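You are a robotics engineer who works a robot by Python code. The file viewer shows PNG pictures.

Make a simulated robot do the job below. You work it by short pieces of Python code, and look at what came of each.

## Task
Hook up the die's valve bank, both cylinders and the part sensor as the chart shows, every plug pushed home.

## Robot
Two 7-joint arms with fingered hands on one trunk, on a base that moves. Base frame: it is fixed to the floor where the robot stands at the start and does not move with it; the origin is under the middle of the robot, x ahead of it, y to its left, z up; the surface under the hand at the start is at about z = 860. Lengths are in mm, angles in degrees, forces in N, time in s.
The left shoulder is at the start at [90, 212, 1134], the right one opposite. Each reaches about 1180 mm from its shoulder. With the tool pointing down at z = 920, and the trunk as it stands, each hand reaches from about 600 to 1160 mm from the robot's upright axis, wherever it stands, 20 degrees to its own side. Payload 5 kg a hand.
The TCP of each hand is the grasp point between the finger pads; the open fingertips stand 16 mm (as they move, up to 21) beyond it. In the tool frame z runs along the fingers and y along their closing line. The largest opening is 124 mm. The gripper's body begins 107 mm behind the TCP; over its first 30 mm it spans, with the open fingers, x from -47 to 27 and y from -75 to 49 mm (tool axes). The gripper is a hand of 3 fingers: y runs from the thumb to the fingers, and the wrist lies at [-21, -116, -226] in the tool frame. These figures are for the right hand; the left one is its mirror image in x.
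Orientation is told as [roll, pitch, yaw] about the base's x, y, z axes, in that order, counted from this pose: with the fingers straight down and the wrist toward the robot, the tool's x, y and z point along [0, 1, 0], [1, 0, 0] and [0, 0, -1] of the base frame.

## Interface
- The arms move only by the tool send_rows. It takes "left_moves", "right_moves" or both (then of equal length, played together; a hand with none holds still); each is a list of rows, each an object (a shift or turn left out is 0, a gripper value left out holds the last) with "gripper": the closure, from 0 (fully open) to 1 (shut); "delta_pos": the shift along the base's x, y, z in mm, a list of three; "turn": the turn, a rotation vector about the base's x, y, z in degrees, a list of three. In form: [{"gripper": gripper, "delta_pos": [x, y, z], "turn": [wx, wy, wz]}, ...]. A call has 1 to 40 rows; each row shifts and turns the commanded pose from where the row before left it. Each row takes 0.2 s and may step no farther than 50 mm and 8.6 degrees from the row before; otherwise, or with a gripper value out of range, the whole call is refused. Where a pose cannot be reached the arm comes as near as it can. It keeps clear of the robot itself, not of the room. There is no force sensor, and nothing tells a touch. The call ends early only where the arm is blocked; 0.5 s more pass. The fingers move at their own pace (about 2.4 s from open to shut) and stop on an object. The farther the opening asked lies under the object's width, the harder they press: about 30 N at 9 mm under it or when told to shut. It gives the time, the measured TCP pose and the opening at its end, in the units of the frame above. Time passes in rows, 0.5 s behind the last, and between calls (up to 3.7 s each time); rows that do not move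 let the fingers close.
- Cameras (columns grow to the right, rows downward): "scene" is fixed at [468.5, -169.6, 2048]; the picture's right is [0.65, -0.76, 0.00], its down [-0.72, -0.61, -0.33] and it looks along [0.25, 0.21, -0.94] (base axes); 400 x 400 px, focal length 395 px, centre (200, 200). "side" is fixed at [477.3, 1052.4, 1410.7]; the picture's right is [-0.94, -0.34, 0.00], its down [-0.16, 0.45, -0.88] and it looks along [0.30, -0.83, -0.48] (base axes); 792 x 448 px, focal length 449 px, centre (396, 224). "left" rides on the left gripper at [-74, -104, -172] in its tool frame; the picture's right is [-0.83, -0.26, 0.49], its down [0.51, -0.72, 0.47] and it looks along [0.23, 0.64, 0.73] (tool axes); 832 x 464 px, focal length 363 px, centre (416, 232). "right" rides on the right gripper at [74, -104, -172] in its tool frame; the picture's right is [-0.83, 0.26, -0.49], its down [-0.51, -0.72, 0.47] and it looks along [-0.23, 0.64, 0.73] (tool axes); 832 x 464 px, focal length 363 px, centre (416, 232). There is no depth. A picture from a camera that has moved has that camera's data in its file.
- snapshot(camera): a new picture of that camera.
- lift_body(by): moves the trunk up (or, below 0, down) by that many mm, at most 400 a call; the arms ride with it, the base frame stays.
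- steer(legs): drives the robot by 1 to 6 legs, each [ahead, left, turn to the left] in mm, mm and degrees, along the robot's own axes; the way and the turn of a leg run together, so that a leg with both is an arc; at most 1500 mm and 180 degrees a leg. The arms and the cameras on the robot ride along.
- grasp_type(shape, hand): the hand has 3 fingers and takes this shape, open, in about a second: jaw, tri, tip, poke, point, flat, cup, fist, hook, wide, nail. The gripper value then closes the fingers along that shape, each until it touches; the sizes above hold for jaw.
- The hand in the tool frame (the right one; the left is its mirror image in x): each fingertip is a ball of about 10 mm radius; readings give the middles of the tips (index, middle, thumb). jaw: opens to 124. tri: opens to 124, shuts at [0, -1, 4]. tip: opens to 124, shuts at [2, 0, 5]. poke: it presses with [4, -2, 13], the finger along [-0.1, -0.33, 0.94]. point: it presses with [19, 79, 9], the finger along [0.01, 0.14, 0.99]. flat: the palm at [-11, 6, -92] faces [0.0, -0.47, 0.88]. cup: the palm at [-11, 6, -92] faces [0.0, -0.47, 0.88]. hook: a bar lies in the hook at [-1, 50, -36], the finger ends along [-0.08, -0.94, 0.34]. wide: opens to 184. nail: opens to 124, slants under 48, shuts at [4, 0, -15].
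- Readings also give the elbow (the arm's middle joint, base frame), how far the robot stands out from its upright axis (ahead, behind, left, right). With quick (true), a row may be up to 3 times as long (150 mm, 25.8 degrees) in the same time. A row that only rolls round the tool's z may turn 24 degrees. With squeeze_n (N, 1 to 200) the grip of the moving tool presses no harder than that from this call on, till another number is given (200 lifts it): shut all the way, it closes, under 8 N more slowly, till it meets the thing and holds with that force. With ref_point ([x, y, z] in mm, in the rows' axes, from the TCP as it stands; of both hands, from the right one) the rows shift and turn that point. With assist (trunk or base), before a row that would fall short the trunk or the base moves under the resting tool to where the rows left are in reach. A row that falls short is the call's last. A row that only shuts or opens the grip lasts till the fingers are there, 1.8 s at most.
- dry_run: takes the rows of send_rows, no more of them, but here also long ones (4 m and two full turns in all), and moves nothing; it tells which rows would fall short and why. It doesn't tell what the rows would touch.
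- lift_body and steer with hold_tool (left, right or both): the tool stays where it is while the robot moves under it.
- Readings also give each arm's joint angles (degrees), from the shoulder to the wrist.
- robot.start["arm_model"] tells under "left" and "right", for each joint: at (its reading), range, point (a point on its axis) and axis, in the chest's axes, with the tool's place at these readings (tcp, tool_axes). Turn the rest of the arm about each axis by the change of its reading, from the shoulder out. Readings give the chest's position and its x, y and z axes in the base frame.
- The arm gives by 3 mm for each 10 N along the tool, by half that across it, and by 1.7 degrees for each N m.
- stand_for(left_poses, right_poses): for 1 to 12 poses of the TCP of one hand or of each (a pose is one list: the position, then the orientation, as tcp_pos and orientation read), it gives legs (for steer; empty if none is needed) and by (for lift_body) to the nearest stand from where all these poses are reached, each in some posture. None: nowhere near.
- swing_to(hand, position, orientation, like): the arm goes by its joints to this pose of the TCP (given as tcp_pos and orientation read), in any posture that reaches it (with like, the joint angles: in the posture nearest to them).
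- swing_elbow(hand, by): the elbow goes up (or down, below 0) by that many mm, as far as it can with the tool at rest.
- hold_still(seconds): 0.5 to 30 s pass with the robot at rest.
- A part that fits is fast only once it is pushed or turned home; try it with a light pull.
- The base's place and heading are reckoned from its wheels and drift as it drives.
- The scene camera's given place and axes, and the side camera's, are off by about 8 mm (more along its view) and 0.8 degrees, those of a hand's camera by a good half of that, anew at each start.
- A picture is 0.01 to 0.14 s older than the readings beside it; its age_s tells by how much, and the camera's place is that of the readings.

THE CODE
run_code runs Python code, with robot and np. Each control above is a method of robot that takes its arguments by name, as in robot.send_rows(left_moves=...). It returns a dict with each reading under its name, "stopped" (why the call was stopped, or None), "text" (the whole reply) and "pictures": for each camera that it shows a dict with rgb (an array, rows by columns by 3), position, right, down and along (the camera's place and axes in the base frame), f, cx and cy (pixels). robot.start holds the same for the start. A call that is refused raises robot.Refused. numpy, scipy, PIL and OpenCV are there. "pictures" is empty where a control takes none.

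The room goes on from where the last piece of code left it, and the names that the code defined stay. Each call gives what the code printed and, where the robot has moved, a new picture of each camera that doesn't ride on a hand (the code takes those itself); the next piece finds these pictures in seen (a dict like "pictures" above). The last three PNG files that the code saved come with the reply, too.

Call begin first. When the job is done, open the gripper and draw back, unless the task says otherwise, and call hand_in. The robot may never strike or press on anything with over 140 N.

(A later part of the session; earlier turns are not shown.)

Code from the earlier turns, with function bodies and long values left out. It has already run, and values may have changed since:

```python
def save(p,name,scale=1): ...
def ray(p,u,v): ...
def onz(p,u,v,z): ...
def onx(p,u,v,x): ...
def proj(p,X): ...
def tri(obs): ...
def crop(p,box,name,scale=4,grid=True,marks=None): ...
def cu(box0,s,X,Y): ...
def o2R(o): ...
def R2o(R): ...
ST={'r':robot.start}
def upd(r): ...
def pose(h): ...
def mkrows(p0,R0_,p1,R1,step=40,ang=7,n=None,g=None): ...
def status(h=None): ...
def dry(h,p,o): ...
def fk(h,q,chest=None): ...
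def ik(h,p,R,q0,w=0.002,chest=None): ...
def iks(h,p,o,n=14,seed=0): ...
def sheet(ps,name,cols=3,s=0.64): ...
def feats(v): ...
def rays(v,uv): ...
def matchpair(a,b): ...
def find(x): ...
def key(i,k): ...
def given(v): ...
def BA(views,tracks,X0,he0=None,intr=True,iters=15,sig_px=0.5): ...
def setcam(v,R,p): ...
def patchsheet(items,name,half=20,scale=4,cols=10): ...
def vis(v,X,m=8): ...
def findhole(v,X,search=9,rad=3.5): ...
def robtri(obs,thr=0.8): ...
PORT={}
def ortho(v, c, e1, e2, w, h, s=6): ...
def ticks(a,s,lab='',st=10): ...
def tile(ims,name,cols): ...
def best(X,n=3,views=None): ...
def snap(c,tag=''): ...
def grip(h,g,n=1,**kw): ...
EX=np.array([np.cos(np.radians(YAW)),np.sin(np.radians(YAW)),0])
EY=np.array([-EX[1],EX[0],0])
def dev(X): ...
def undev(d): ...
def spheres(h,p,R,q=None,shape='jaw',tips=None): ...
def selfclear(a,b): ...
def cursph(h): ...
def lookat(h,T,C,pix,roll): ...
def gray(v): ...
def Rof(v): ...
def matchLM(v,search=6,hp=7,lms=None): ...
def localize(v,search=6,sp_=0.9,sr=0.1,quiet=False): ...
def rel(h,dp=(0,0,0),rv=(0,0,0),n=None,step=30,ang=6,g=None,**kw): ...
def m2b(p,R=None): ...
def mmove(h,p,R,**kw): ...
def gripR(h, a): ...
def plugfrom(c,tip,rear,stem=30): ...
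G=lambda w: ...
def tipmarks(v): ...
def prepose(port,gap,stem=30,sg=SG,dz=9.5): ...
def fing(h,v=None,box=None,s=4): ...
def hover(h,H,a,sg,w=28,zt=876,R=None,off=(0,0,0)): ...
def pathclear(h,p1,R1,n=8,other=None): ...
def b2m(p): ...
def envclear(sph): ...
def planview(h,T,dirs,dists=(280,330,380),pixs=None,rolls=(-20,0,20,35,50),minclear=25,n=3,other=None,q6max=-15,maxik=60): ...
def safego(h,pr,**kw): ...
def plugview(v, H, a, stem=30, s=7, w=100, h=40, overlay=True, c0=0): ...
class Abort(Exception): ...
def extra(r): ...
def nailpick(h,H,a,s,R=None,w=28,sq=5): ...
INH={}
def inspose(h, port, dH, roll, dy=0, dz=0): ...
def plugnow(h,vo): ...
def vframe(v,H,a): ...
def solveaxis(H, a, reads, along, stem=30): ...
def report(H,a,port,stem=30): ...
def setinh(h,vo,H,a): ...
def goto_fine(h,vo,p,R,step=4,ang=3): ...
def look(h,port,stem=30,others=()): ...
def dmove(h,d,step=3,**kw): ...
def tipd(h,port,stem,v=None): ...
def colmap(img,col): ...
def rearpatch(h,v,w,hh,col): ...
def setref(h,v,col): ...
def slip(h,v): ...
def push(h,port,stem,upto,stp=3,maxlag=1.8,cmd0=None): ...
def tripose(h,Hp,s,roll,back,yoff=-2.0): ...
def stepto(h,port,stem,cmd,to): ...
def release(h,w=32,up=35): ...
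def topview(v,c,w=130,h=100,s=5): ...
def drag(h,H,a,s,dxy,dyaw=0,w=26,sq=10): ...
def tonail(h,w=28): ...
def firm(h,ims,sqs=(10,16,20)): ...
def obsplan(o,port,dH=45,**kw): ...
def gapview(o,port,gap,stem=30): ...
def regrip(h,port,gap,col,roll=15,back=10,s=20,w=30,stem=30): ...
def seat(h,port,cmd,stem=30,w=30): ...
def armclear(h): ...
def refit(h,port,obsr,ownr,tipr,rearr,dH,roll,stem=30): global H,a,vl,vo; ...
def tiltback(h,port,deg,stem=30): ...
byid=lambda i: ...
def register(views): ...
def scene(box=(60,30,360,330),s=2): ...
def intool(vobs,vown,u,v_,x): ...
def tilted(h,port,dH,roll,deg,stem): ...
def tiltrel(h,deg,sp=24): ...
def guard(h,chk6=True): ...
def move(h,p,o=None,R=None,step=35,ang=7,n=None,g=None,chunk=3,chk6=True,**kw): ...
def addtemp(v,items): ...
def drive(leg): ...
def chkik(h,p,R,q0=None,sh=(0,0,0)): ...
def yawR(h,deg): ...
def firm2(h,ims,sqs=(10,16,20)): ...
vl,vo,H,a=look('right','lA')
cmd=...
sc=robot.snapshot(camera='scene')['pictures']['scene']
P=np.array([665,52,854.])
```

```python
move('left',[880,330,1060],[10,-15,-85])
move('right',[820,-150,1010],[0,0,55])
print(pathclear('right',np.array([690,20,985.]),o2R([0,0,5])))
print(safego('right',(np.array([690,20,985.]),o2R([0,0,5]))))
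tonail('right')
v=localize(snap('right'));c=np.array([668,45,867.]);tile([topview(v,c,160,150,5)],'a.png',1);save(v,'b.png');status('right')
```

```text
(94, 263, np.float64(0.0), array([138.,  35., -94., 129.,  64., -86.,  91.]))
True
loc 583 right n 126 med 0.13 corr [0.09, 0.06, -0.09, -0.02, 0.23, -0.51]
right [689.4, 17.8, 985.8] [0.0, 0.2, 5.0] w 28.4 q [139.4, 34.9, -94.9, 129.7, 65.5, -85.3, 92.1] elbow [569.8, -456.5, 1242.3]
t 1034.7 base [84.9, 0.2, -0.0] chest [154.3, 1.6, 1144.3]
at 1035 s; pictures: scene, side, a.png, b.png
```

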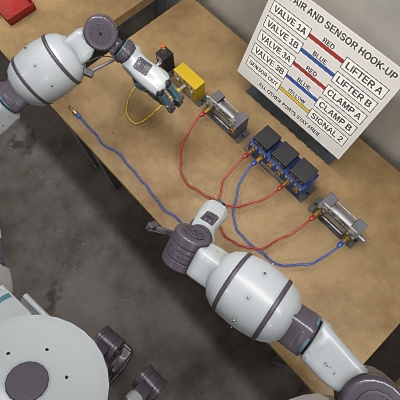

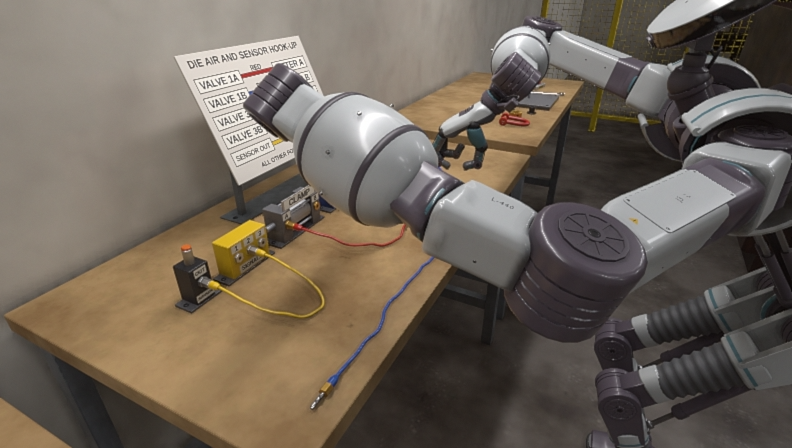

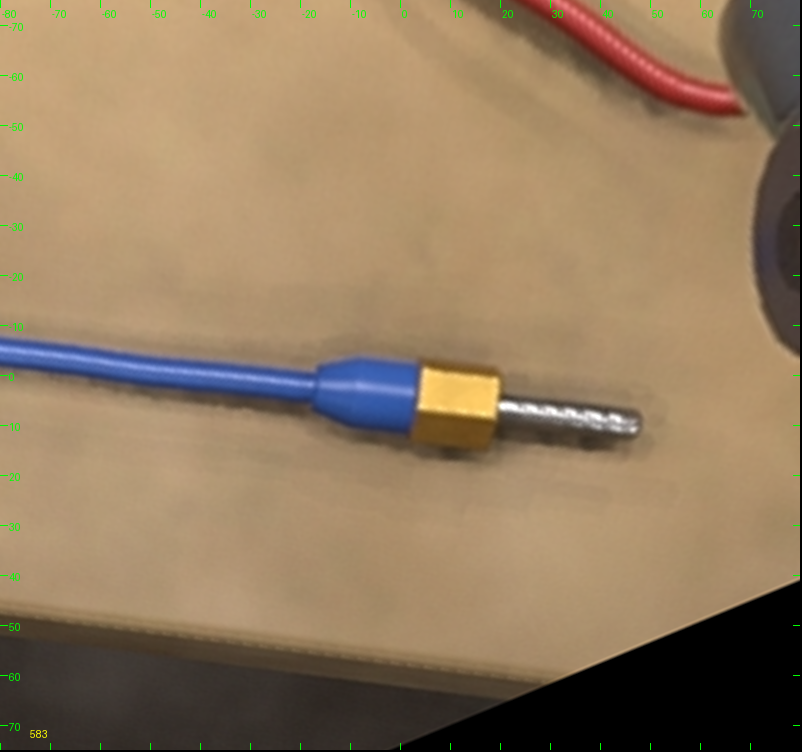

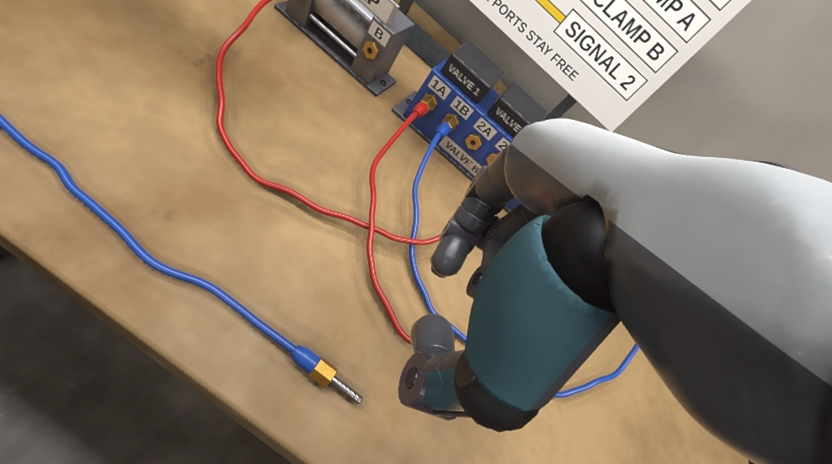

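```python
H,a=plugfrom(c,(48.6,9.6),(-16.9,2.0))
ims=nailpick('right',H,a,22);firm2('right',ims);status('right')
```

```text
len 65.9 H [661.9  26.2 867. ] dir -96.6
loc 584 right n 77 med 0.49 corr [0.05, 0.06, -0.03, 0.12, -0.13, -0.42]
hover [ 0.7 -0.3 21.2] [-0.1  0.3  0.1] 28.6
last [ 0.3 -0.9 -5.1]
 t 1038.7 tcp [664.3  42.9 855.3] read [666.7, 44.6, 854.8] w 29.6 [[3.7, 23.7, -15.3], [-13.0, -4.6, -57.1], [2.9, -24.4, -16.7]]
 t 1039.8 tcp [664.8  42.9 856.2] read [666.1, 45.5, 855.9] w 12.8 [[4.8, 14.8, -14.4], [-13.0, -4.6, -57.1], [2.6, -19.6, -15.6]]
 t 1040.8 tcp [664.   43.5 867.6] read [663.9, 44.2, 865.8] w 10.8 [[5.9, 13.6, -14.8], [-12.8, -4.8, -67.5], [3.6, -18.5, -16.1]]
10 6.8 [[6.8, 11.3, -13.1], [-13.0, -2.9, -68.8], [2.9, -15.6, -16.2]]
16 5.6 [[6.3, 12.5, -14.0], [-13.5, -2.7, -70.8], [2.9, -15.6, -16.2]]
20 5.4 [[6.5, 10.9, -15.5], [-13.5, -2.7, -70.8], [3.4, -14.3, -15.4]]
 t 1046.0 tcp [664.1  43.5 867.4] read [664.0, 44.2, 865.5] w 5.4 [[6.5, 10.9, -15.5], [-13.5, -2.7, -70.8], [3.4, -14.3, -15.4]]
right [664.0, 44.2, 865.5] [-0.1, 0.2, -6.5] w 5.4 q [131.2, 26.5, -102.7, 130.3, 54.5, -92.4, 112.4] elbow [611.4, -393.2, 1179.6]
t 1046.0 base [84.9, 0.2, -0.0] chest [153.5, 1.6, 1142.9]
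at 1046 s; pictures: scene, side, a.png
```

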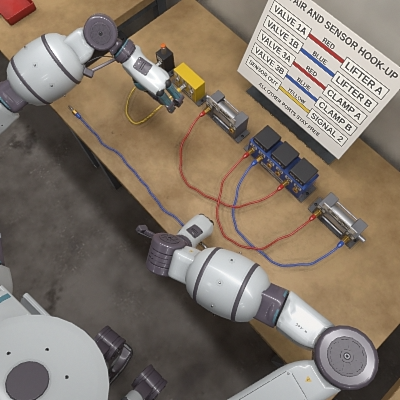

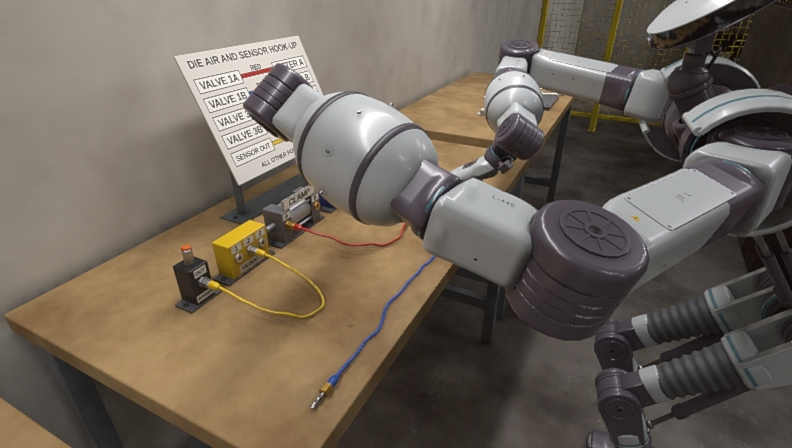

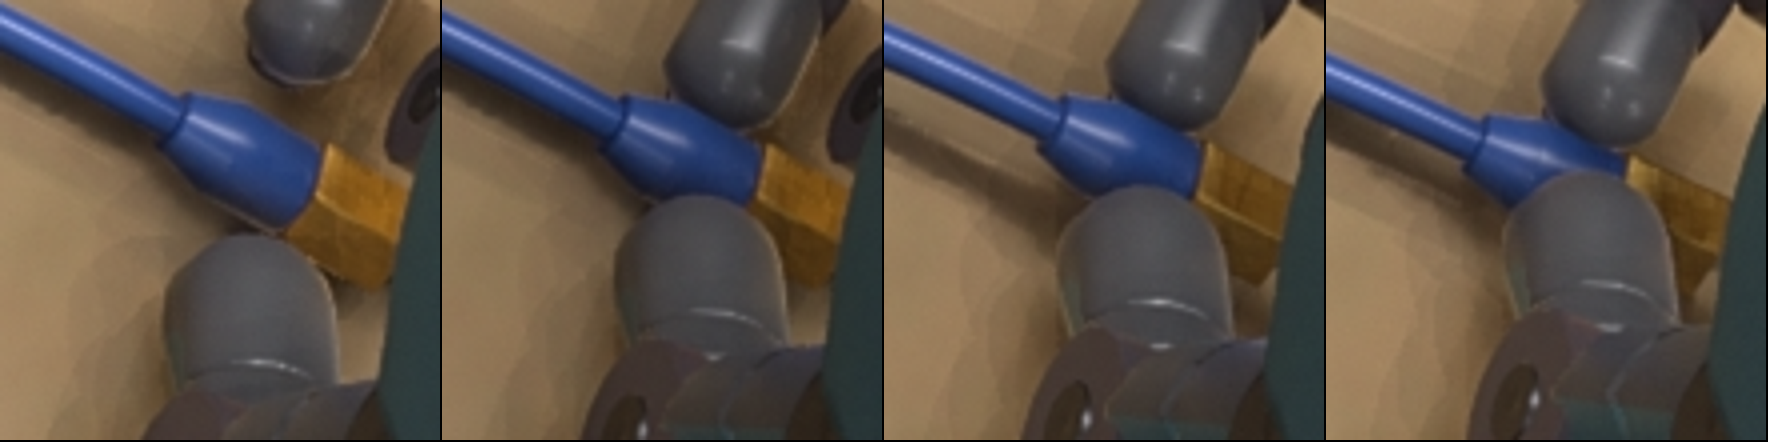

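```python
INH['right']=(np.array([-16.0,-2.0,-11.0]),np.array([-0.982,0,-0.19]))
mmove('right',np.array([672,36,900.]),yawR('right',-92),step=9,ang=4.5)
mmove('right',np.array([708,-28,922.]),yawR('right',-70),step=9,ang=4.5)
i1=fing('right')
mmove('right',np.array([775,-72,928.]),yawR('right',-42),step=9,ang=4.5)
i2=fing('right');tile([i1,i2],'a.png',2);status('right')
```

```text
t 1050.6 tcp [709.  -29.4 921.6] read [708.9, -27.9, 920.5] w 5.4 [[6.5, 10.9, -15.5], [-13.5, -2.7, -70.8], [3.4, -14.3, -15.4]]
 t 1053.8 tcp [775.2 -70.8 928.1] read [775.4, -68.4, 926.8] w 5.4 [[6.5, 10.9, -15.5], [-13.5, -2.7, -70.8], [3.4, -14.3, -15.4]]
right [775.4, -68.4, 926.8] [0.2, 0.1, 48.0] w 5.4 q [134.3, 50.2, -100.6, 116.5, 81.6, -49.9, 22.9] elbow [497.2, -554.2, 1186.3]
t 1053.8 base [85.0, 0.2, -0.0] chest [154.1, 3.3, 1146.3]
at 1054 s; pictures: scene, side, a.png
```

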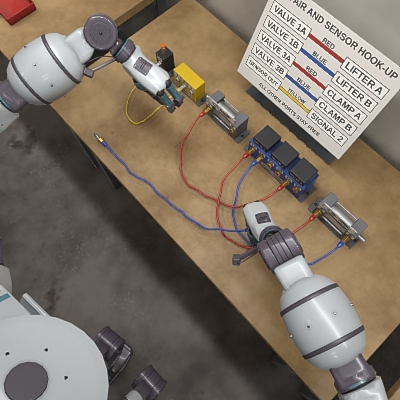

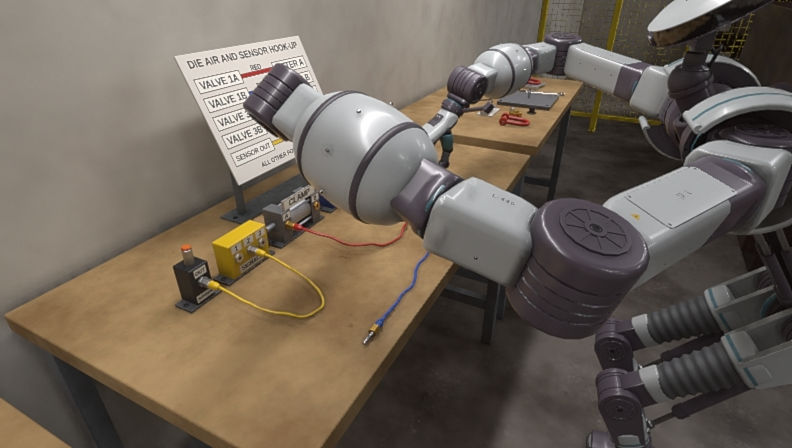

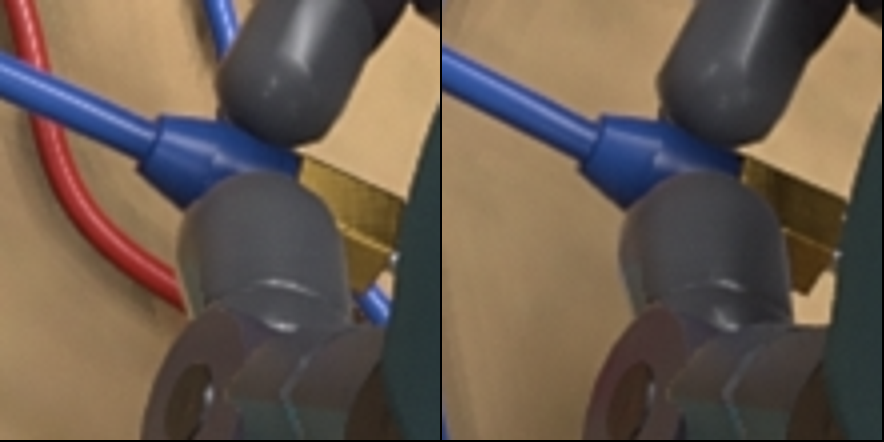

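```python
mmove('right',np.array([825,-85,926.]),yawR('right',-18),step=9,ang=4.5)
p,R=inspose('right','v3B',85,24)
mmove('right',p+[0,0,10],R,step=8,ang=4)
mmove('right',*inspose('right','v3B',52,24),step=8,ang=4)
fing('right');status('right');print(armclear('right'))
c1=obsplan('left','v3B',dirs=[(65,35),(70,35),(70,30),(65,30),(75,35)],dists=(330,360))
```

```text
t 1061.5 tcp [892.3 -82.9 902.2] read [892.8, -81.0, 902.7] w 4.7 [[6.5, 10.9, -15.5], [-13.5, -2.7, -70.8], [3.9, -16.1, -16.5]]
right [892.8, -81.0, 902.7] [10.6, -23.8, 82.9] w 4.7 q [110.5, 41.1, -78.2, 76.2, 137.2, -63.1, -62.2] elbow [545.7, -498.4, 1055.4]
t 1061.5 base [84.9, 0.2, -0.0] chest [153.1, 1.6, 1147.5]
[27, 95, 78, 12, 105, 26, 107, 94, 34, 220]
0 (65, 35, 330, (600, 300), 30) [ 967.   11. 1044.] [ 20. -34. -89.] [113.  39. -70.  83. 128. -42. -66.] [49. 65.] path (49, 65, np.float64(0.0))
1 (70, 35, 330, (600, 300), 30) [ 975.    6. 1044.] [ 20. -34. -94.] [113.  36. -68.  77. 132. -49. -73.] [49. 65.] path (49, 65, np.float64(0.0))
2 (75, 35, 330, (600, 300), 30) [ 983.    1. 1044.] [ 20. -34. -99.] [113.  32. -67.  70. 135. -56. -78.] [49. 64.] path (49, 64, np.float64(0.0))
3 (65, 35, 330, (600, 300), 20) [ 974.   22. 1032.] [ 10. -36. -78.] [114.  40. -73.  83. 128. -39. -58.] [37. 74.] path (37, 74, np.float64(0.0))
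at 1062 s; pictures: scene, side
```

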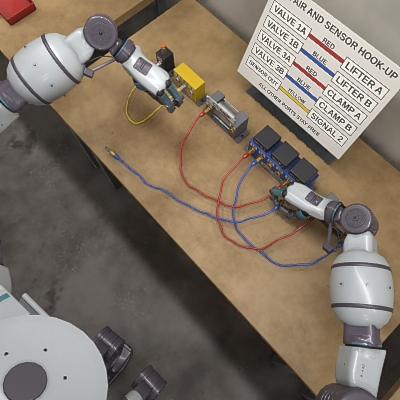

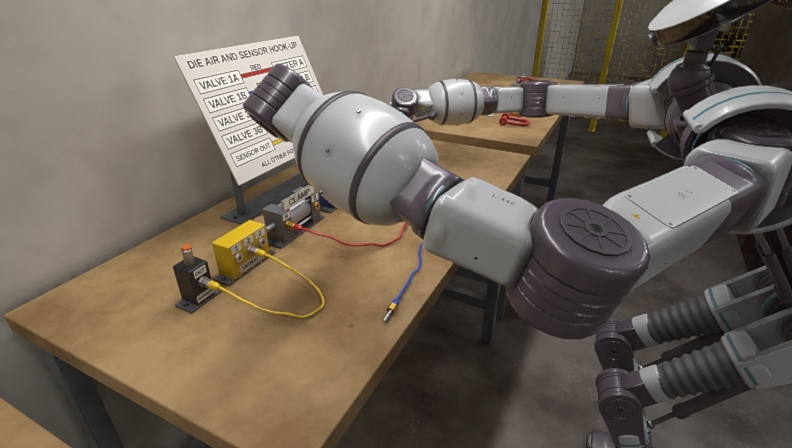

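```python
p,R=c1[1]
print(safego('left',(p+EY*20,R)))
vl,vo,H,a=look('right','v3B');save(vo,'b.png');status()
```

```text
True
loc 593 left n 65 med 0.39 corr [0.01, 0.08, 0.04, -0.19, 0.88, 0.48]
loc 594 right n 55 med 0.17 corr [-0.06, 0.08, -0.03, 0.24, -0.48, -1.42]
tip rel. port (d,left,up) [-21.78, -0.42, -0.69] yaw 0.2 pitch-up 0.2
w 4.7
left [976.9, 23.6, 1040.6] [19.7, -33.9, -94.0] w 18.3 q [111.7, 36.9, -67.4, 76.6, 132.3, -50.2, -73.8] elbow [566.3, 474.6, 1070.1]
right [892.7, -79.1, 903.0] [10.5, -23.8, 82.9] w 4.7 q [110.6, 41.1, -78.9, 76.1, 137.7, -62.8, -62.7] elbow [543.4, -500.0, 1064.3]
t 1066.3 base [84.9, 0.3, -0.0] chest [152.5, 3.4, 1151.1]
at 1067 s; pictures: scene, side, a.png, b.png
```

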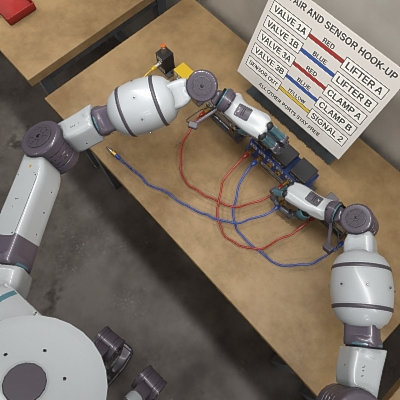

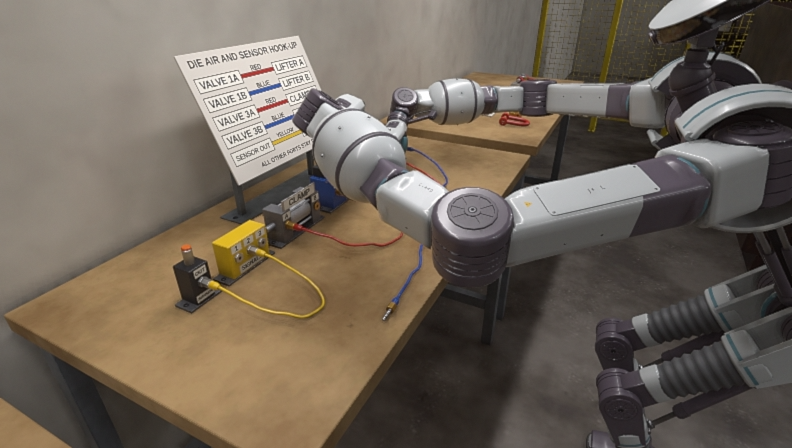

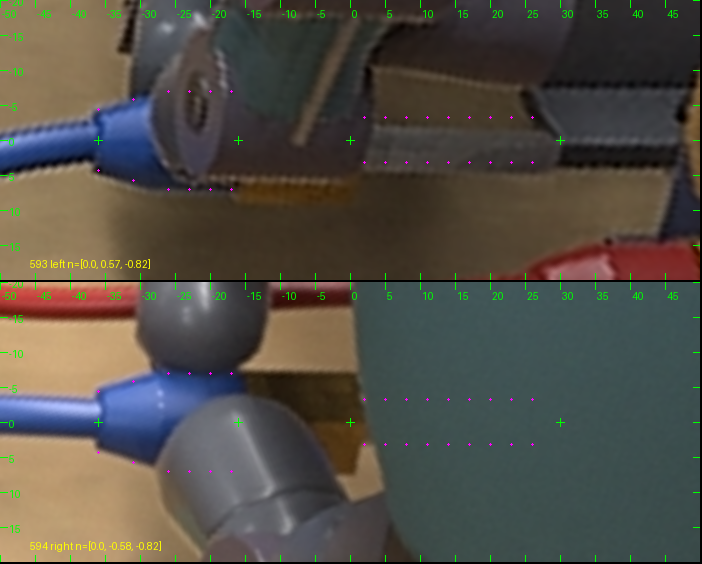

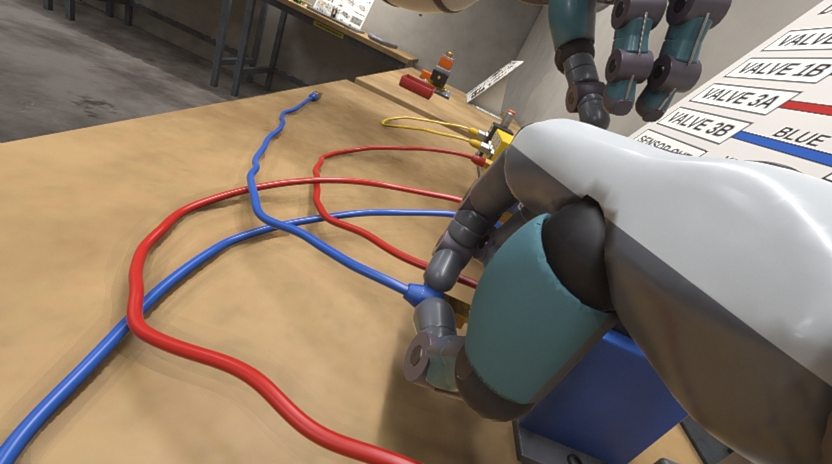

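```python
refit('right','v3B',[(-36,0.3),(5,1.1),(26,1.2)],[(-36,-0.3),(-2,0.1)],(29.7,1.2),(-36.1,-0.3),37,24)
crop(vo,(300,250,600,464),'b.png',3,False)
```

```text
along [-0.3 -0. ]
tip rel. port (d,left,up) [-21.96, 0.34, -1.8] yaw 0.3 pitch-up -0.7
in hand [-15.99, -1.64, -10.15] [-0.985, -0.004, -0.174]
loc 595 left n 65 med 0.38 corr [0.06, 0.03, -0.01, 1.35, 0.47, 0.5]
loc 596 right n 57 med 0.16 corr [0.0, 0.05, -0.07, 0.15, 0.74, -0.78]
tip rel. port (d,left,up) [-7.32, 0.26, -0.38] yaw 0.4 pitch-up -0.4
w 4.7
at 1068 s; pictures: scene, side, a.png, b.png
```

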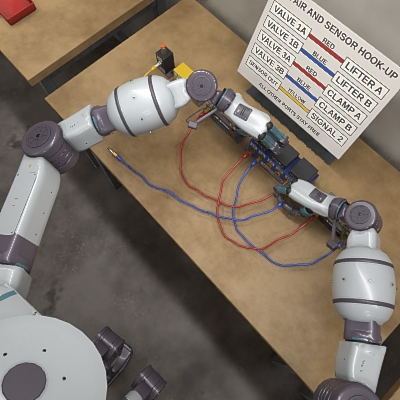

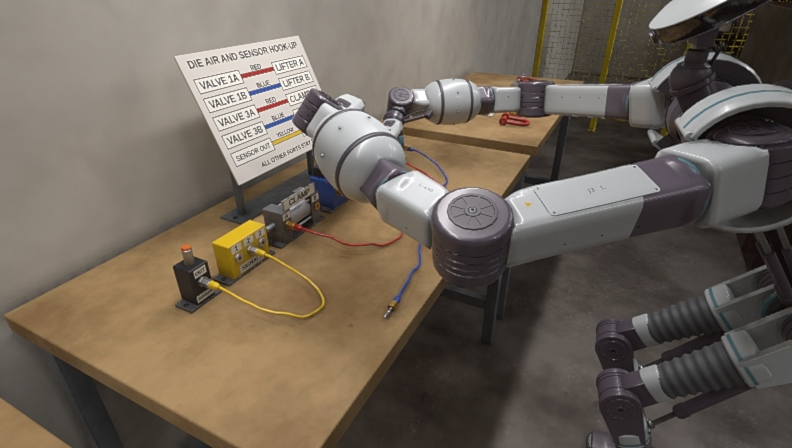

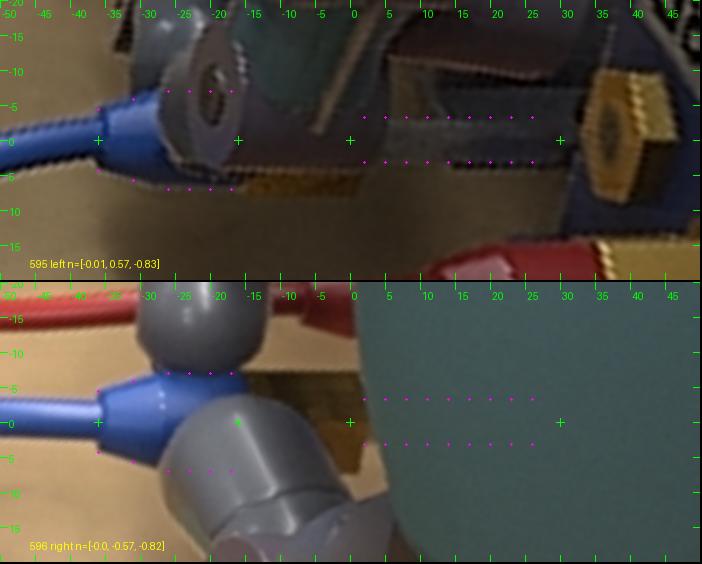

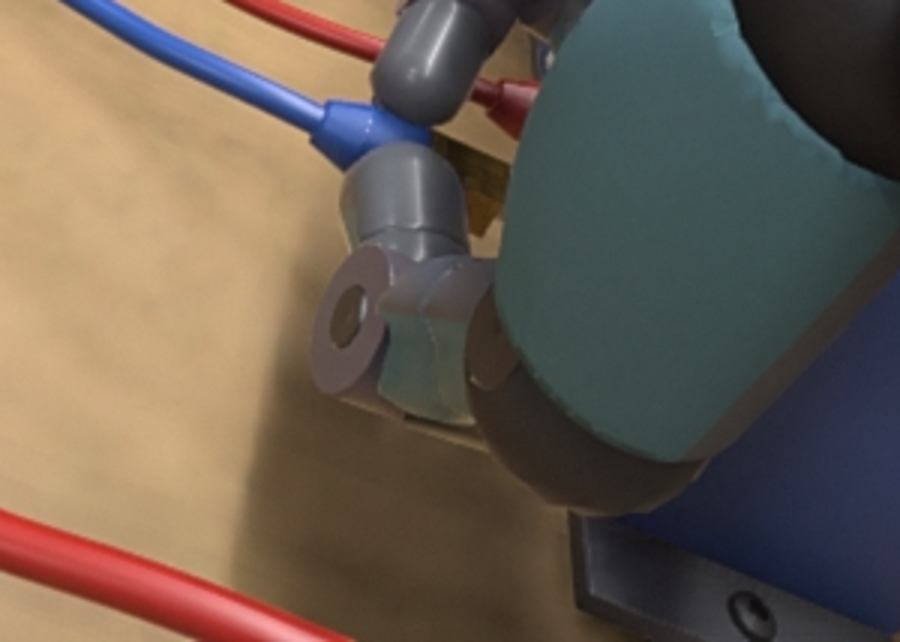

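```python
setref('right',vo,'blue')
dmove('right',[4,-0.35,0.5])
cmd=push('right','v3B',30,19,stp=2.5,maxlag=3.5)
vl,vo,H,a=look('right','v3B');u=proj(vl,PORT['v3B']);print(u)
crop(vl,(int(u[0])-110,int(u[1])-130,int(u[0])+110,int(u[1])+60),'b.png',4,False)
```

```text
cmd -0.4 hand [0.3, 0.6, 0.8] slip [0.1, 0.1] plug 0.4 w 4.2
cmd 2.1 hand [2.0, 0.4, 0.9] slip [0.1, 0.1] plug 2.1 w 4.2
cmd 4.6 hand [4.3, -0.6, 0.3] slip [0.1, 0.1] plug 4.4 w 4.2
cmd 7.1 hand [6.6, 0.1, 0.7] slip [0.1, 0.1] plug 6.7 w 4.2
cmd 9.6 hand [9.0, -0.7, 0.2] slip [0.1, 0.1] plug 9.1 w 4.2
cmd 12.1 hand [11.2, -0.1, 0.2] slip [0.1, 0.1] plug 11.4 w 4.1
cmd 14.6 hand [13.3, -0.1, 0.2] slip [0.0, 0.0] plug 13.3 w 4.1
cmd 17.1 hand [15.8, -0.2, 0.8] slip [0.0, 0.0] plug 15.8 w 4.1
cmd 19.0 hand [17.7, -0.0, 0.4] slip [-0.1, 0.0] plug 17.5 w 4.1
loc 607 left n 57 med 0.39 corr [0.06, 0.01, 0.04, 1.25, 0.35, 0.33]
loc 608 right n 55 med 0.15 corr [-0.05, 0.03, -0.04, -0.31, 0.77, -0.95]
tip rel. port (d,left,up) [17.71, -0.06, 0.41] yaw 0.5 pitch-up -0.4
w 4.1
[549.6 310.8]
at 1075 s; pictures: scene, side, a.png, b.png
```

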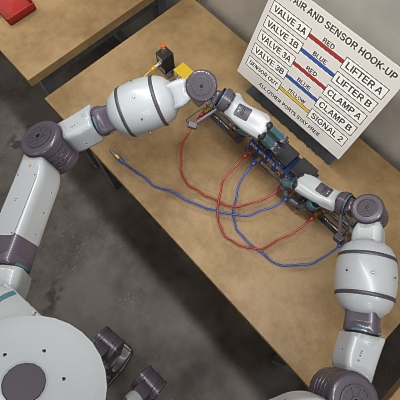

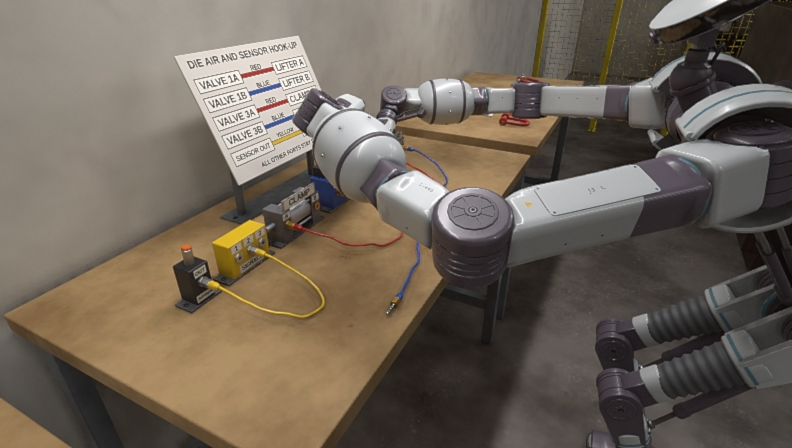

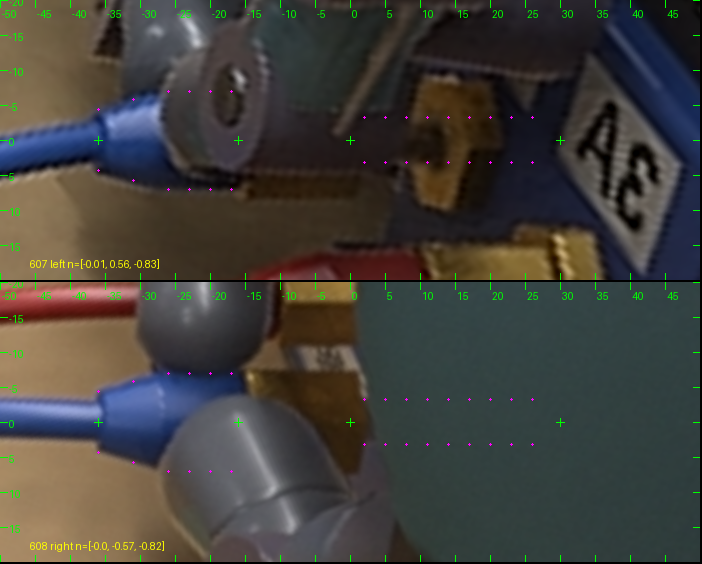

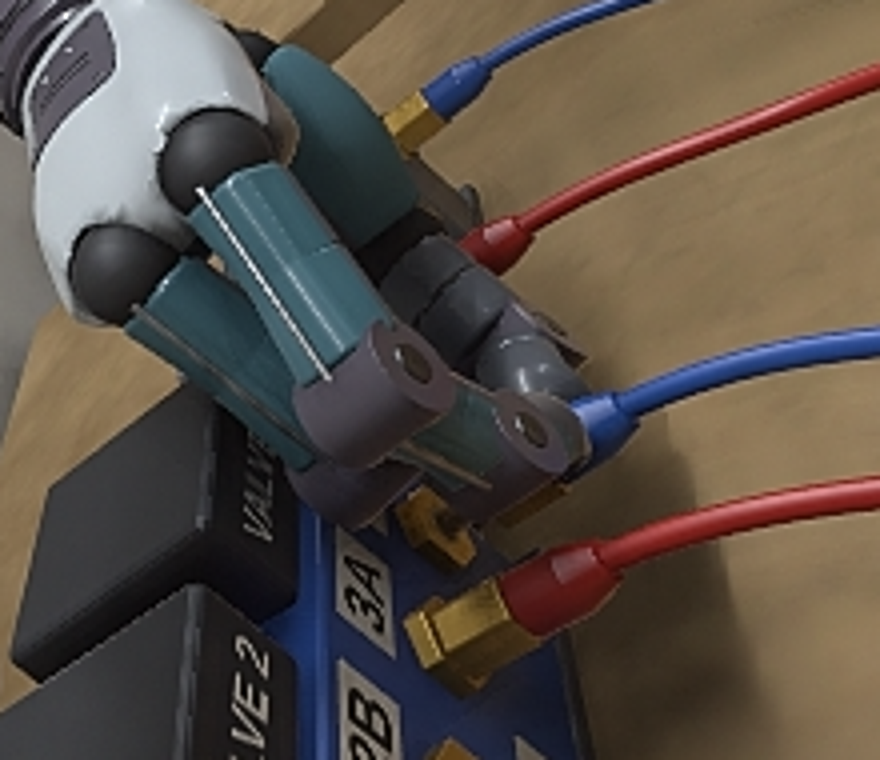

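```python
def regrip2(h,port,gap,col,roll=15,back=10,s=21,w=30,stem=30,up=55,sq=38):
    p,R=tripose(h,PORT[port]-EX*gap,s,roll,back,yoff=-1.5)
    mmove(h,p-R[:,2]*up-EX*8,R,step=12,ang=5)
    if ST['r'][h+'_shape']!='tri': upd(robot.grasp_type(shape='tri',hand=h))
    grip(h,G(w),2)
    v=localize(snap(h),quiet=True);goto_fine(h,v,p-R[:,2]*20,R,step=10)
    v=localize(snap(h),quiet=True);goto_fine(h,v,p-R[:,2]*7,R,step=5)
    v=localize(snap(h),quiet=True);goto_fine(h,v,p,R)
    v0=localize(snap(h));H,a=plugnow(h,v0);report(H,a,port,stem);i0=plugview(v0,H,a,stem)[0]
    grip(h,1,3,squeeze_n=sq);r=upd(robot.hold_still(seconds=1))
    v=localize(snap(h));H,a=plugnow(h,v);report(H,a,port,stem);print(r[h+'_gripper_width'],r[h+'_fingertips'])
    setref(h,v,col);return [i0,plugview(v,H,a,stem)[0]]
dmove('right',[-1.5,0,0]); grip('right',G(24),2); dmove('right',[-6,0,0]); Rr=pose('right')[1]; rel('right',-Rr[:,2]*40-EX*12,n=4)
rel('left',EY*25+np.array([0,0,5]),n=3)
i0=gapview('left','v3B',12.4)
ims=regrip2('right','v3B',12.4,'blue',roll=26,w=26,up=85)
tile([i0]+ims,'a.png',1);status()
vl=localize(snap('left'));u=proj(vl,PORT['v3B'])
crop(vl,(int(u[0])-110,int(u[1])-130,int(u[0])+110,int(u[1])+60),'b.png',4,False)
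```

```text
loc 609 left n 67 med 0.3 corr [0.04, 0.02, -0.04, -0.24, 0.41, -0.3]
loc 613 right n 0 med 0 corr [0.0, 0.0, 0.0, 0.0, 0.0, 0.0]
tip rel. port (d,left,up) [16.12, 1.48, 0.71] yaw 0.2 pitch-up -0.1
loc 614 right n 0 med 0 corr [0.0, 0.0, 0.0, 0.0, 0.0, 0.0]
tip rel. port (d,left,up) [15.9, 0.4, 1.68] yaw 0.2 pitch-up 0.1
7.4 [[11.5, 9.2, 5.4], [-10.9, 12.8, 5.7], [-0.3, -17.8, 2.7]]
left [978.6, 48.2, 1047.2] [19.7, -33.9, -93.9] w 18.3 q [111.3, 38.0, -65.8, 75.6, 132.7, -52.6, -74.7] elbow [561.4, 483.2, 1066.6]
right [925.7, -89.9, 914.2] [-10.1, -26.2, 82.9] w 7.4 q [105.7, 46.2, -72.0, 86.3, 124.8, -46.2, -64.8] elbow [509.5, -529.8, 1041.0]
t 1092.3 base [84.9, 0.2, -0.0] chest [153.9, 1.3, 1150.7]
loc 615 left n 64 med 0.24 corr [0.07, 0.02, -0.06, 0.77, -0.09, 0.06]
at 1092 s; pictures: scene, side, a.png, b.png
```

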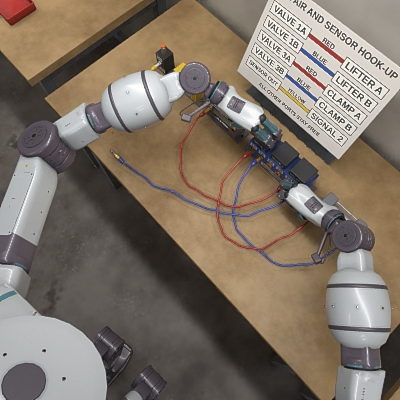

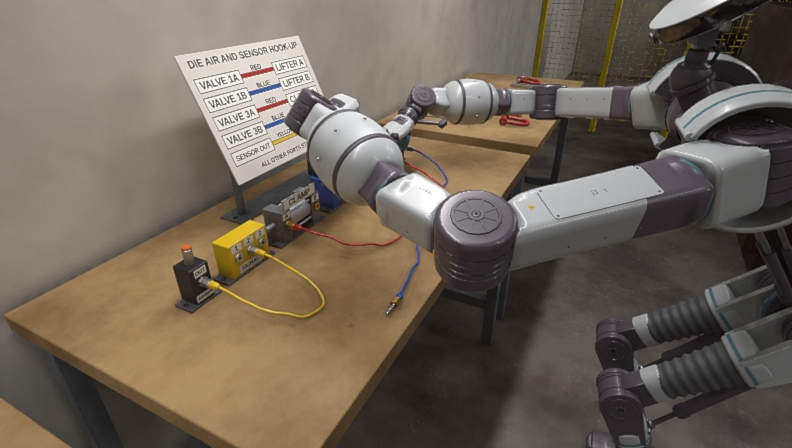

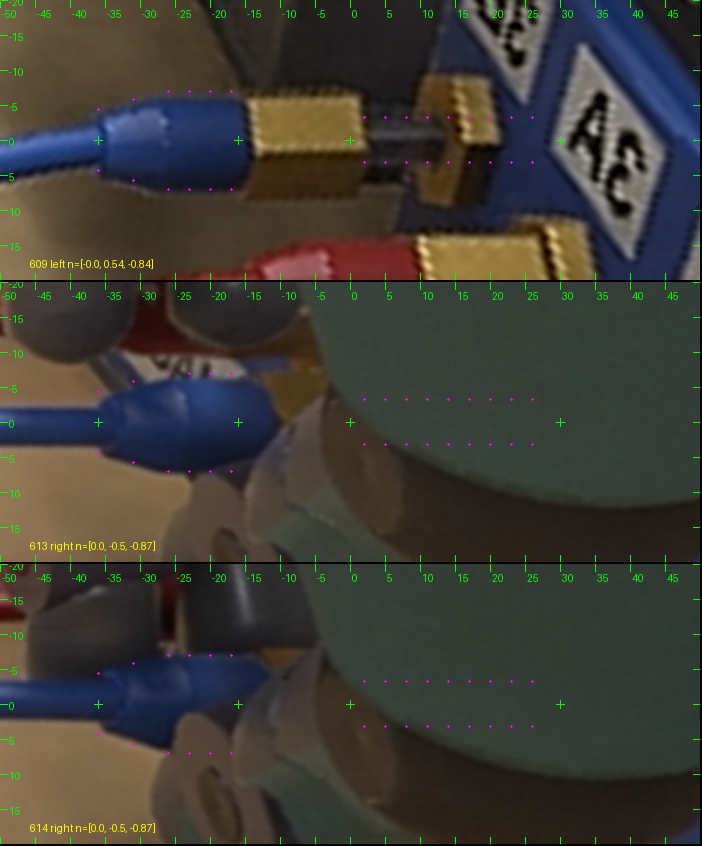

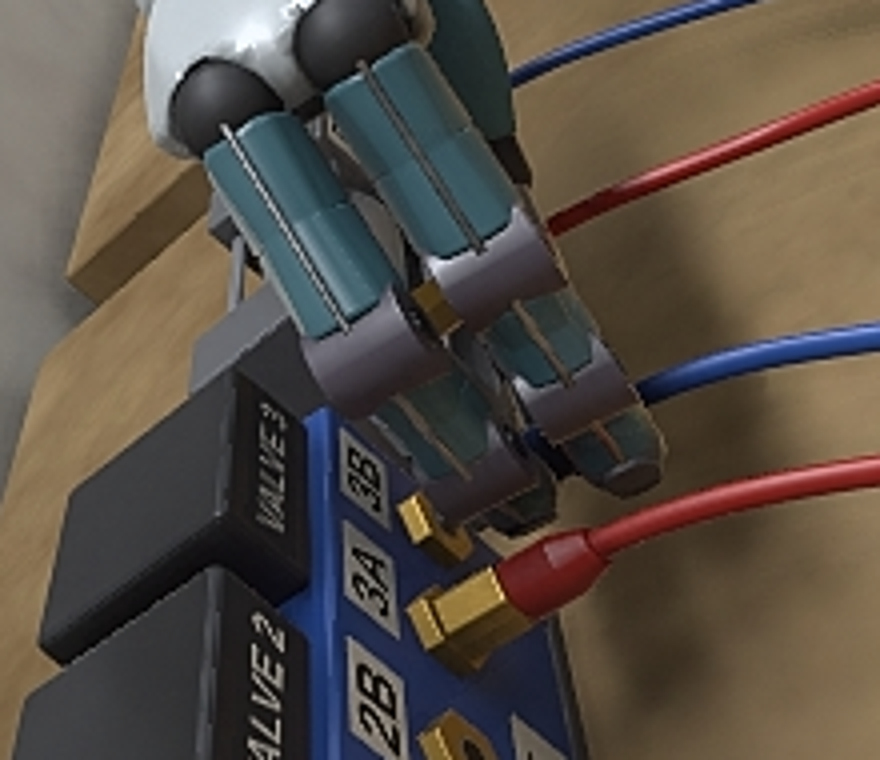

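```python
Ht,at=INH['right'];INH['right']=(Ht+at*1.7,at)
vo=localize(snap('right'));setref('right',vo,'blue')
cmd=push('right','v3B',30,38,stp=2,maxlag=9)
vl,vo,H,a=look('right','v3B')
```

```text
loc 616 right n 0 med 0 corr [0.0, 0.0, 0.0, 0.0, 0.0, 0.0]
cmd 19.6 hand [18.8, 0.5, 1.7] slip [-0.1, 0.0] plug 18.7 w 7.5
cmd 21.6 hand [18.5, 2.0, 1.4] slip [-0.5, 0.0] plug 18.0 w 7.4
cmd 23.6 hand [19.4, 2.3, 1.8] slip [-0.8, 0.0] plug 18.6 w 7.4
cmd 25.6 hand [20.5, 1.9, 1.4] slip [-1.1, 0.1] plug 19.3 w 7.4
cmd 27.6 hand [24.5, 1.2, 0.9] slip [-1.0, 0.1] plug 23.5 w 7.0
cmd 29.6 hand [24.4, 1.7, 1.3] slip [-1.0, 0.1] plug 23.4 w 7.0
cmd 31.6 hand [27.8, 0.9, 1.8] slip [-0.9, 0.1] plug 26.9 w 7.0
cmd 33.6 hand [29.7, 1.3, 1.2] slip [-0.9, 0.1] plug 28.9 w 7.0
cmd 35.6 hand [31.4, 1.0, 0.6] slip [-1.0, 0.1] plug 30.4 w 7.0
cmd 37.6 hand [32.0, 1.7, -0.2] slip [-1.4, 0.2] plug 30.6 w 6.8
cmd 38.0 hand [32.0, 1.5, -0.1] slip [-1.4, 0.2] plug 30.7 w 6.4
loc 629 left n 62 med 0.31 corr [0.03, -0.01, 0.03, 0.19, 0.25, -0.16]
loc 630 right n 3 med 0.94 corr [-0.06, 0.01, -0.04, 0.34, -0.3, -0.45]
tip rel. port (d,left,up) [32.2, 1.04, 0.52] yaw 0.6 pitch-up -0.1
w 6.4
at 1099 s; pictures: scene, side, a.png
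```

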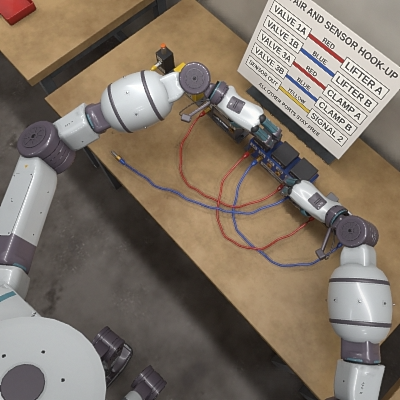

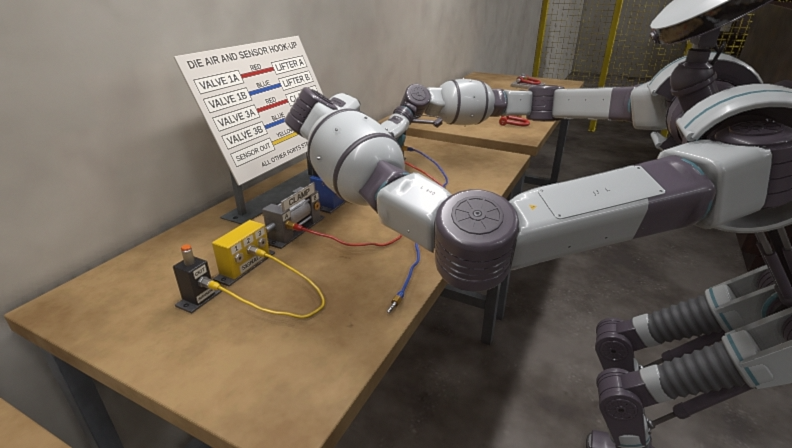

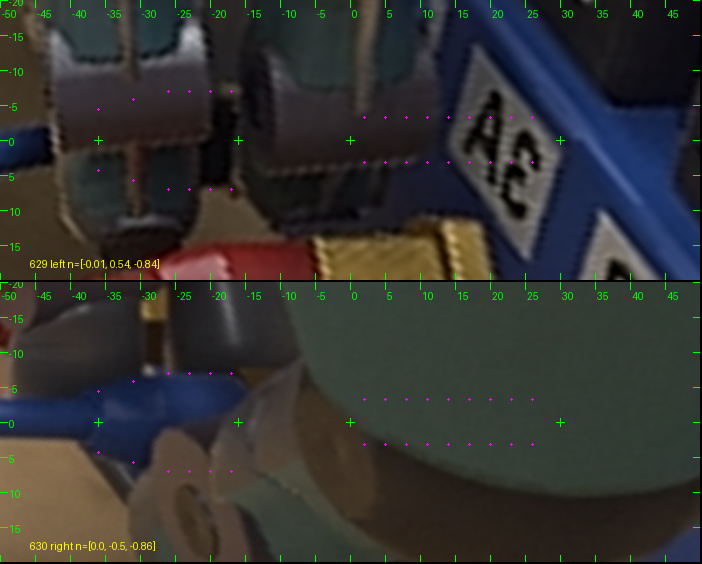

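```python
for to in (28.5,37.8,31.6): cmd=stepto('right','v3B',30,cmd,to)
release('right',25,45)
dmove('right',[-25,-20,25],step=12)
tile([gapview('left','v3B',0),gapview('left','v3A',0),gapview('left','lA',0)],'a.png',1);status()
sc=robot.snapshot(camera='scene')['pictures']['scene']
crop(sc,(90,120,300,290),'b.png',4,False)
for u,v_ in [(112,151),(123,163)]: print(onz(sc,u,v_,867))
```

```text
cmd 28.5 hand [30.4, 0.5, 0.2] slip [-0.6, 0.0] plug 29.8 w 6.2
cmd 37.8 hand [31.7, 0.2, 0.8] slip [-1.5, 0.2] plug 30.2 w 6.2
cmd 31.6 hand [31.5, 1.2, 1.4] slip [-0.8, 0.1] plug 30.7 w 6.2
loc 634 left n 69 med 0.29 corr [0.09, -0.0, 0.0, 0.38, 0.51, -0.95]
loc 635 left n 69 med 0.29 corr [0.09, -0.0, 0.0, 0.38, 0.51, -0.95]
loc 636 left n 69 med 0.29 corr [0.09, -0.0, 0.0, 0.38, 0.51, -0.94]
left [978.8, 47.1, 1048.0] [19.7, -34.0, -94.0] w 18.3 q [111.2, 37.9, -65.8, 75.5, 132.7, -52.6, -74.9] elbow [559.4, 481.7, 1071.5]
right [897.4, -125.6, 978.5] [-10.0, -26.2, 82.9] w 25.4 q [108.7, 51.5, -70.0, 91.3, 125.6, -49.4, -60.6] elbow [486.3, -560.9, 1064.9]
t 1107.4 base [84.9, 0.2, -0.0] chest [152.9, 2.7, 1150.3]
[722.6 430.1 867. ]
[715. 372. 867.]
at 1107 s; pictures: scene, side, a.png, b.png
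```

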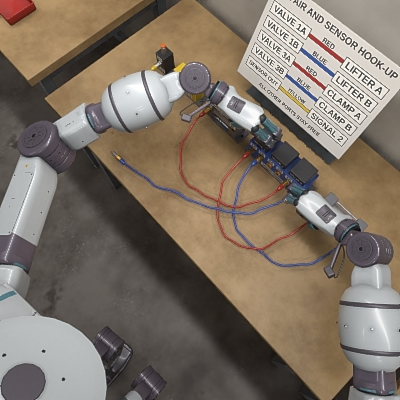

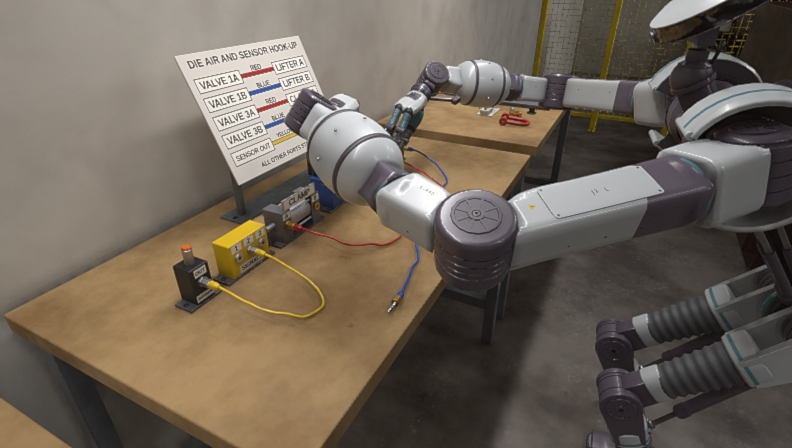

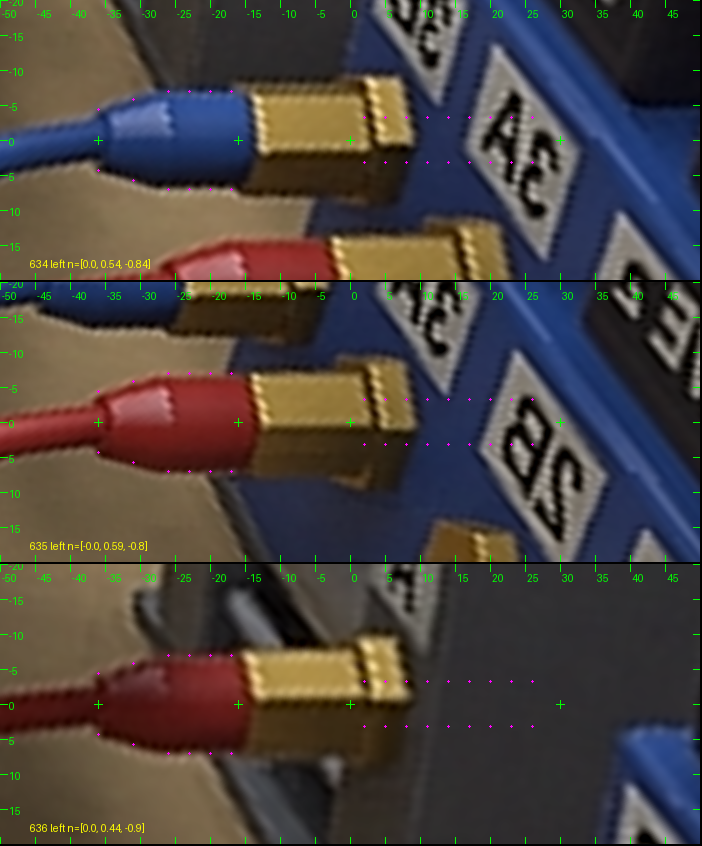

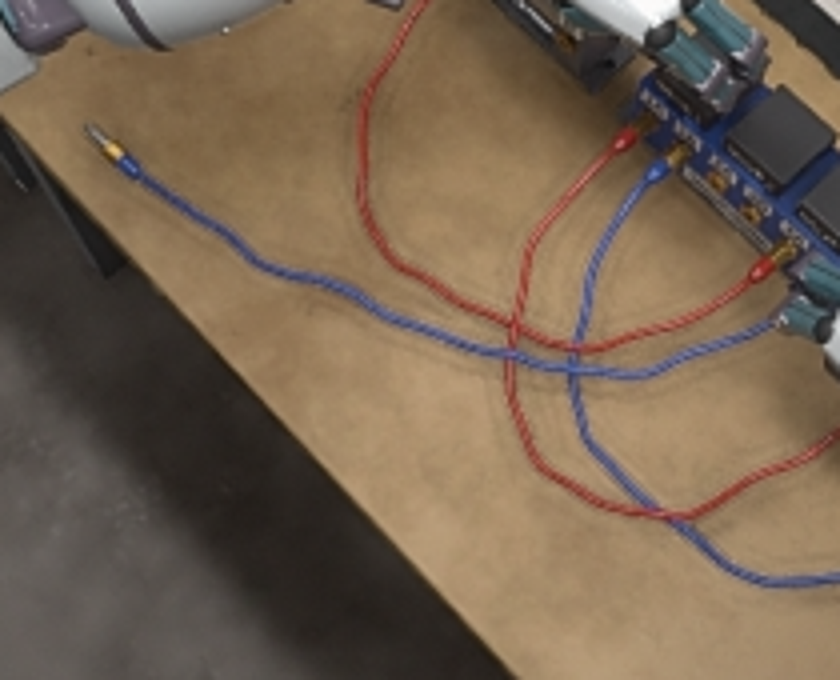

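```python
move('right',[860,-200,1020],[-5,-10,80])
move('left',[880,220,1050],[10,-15,-75])
print(pathclear('left',np.array([725,450,985.]),o2R([0,0,-15])))
chkik('left',np.array([705,400,854.]),yawR('left',83))
print(safego('left',(np.array([725,450,985.]),o2R([0,0,-15]))))
tonail('left')
v=localize(snap('left'));c=np.array([705,420,867.]);tile([topview(v,c,160,150,5)],'a.png',1);save(v,'b.png');status('left')
```

```text
(95, 342, np.float64(0.0), array([127.,  88., -83., 118.,  85., -63.,  17.]))
left [705. 402. 853.] [112.  87. -85. 126.  62. -55.  41.] 0.0 elbow [ 231.  689. 1122.]
True
loc 637 left n 41 med 0.08 corr [0.05, -0.0, 0.0, 0.55, 0.06, -0.56]
left [725.1, 450.9, 985.6] [-0.3, 0.3, -15.0] w 28.0 q [125.8, 87.7, -81.1, 117.5, 85.2, -64.1, 16.8] elbow [224.5, 692.5, 1134.4]
t 1118.2 base [84.9, 0.2, -0.0] chest [154.7, 1.8, 1141.6]
at 1118 s; pictures: scene, side, a.png, b.png
```

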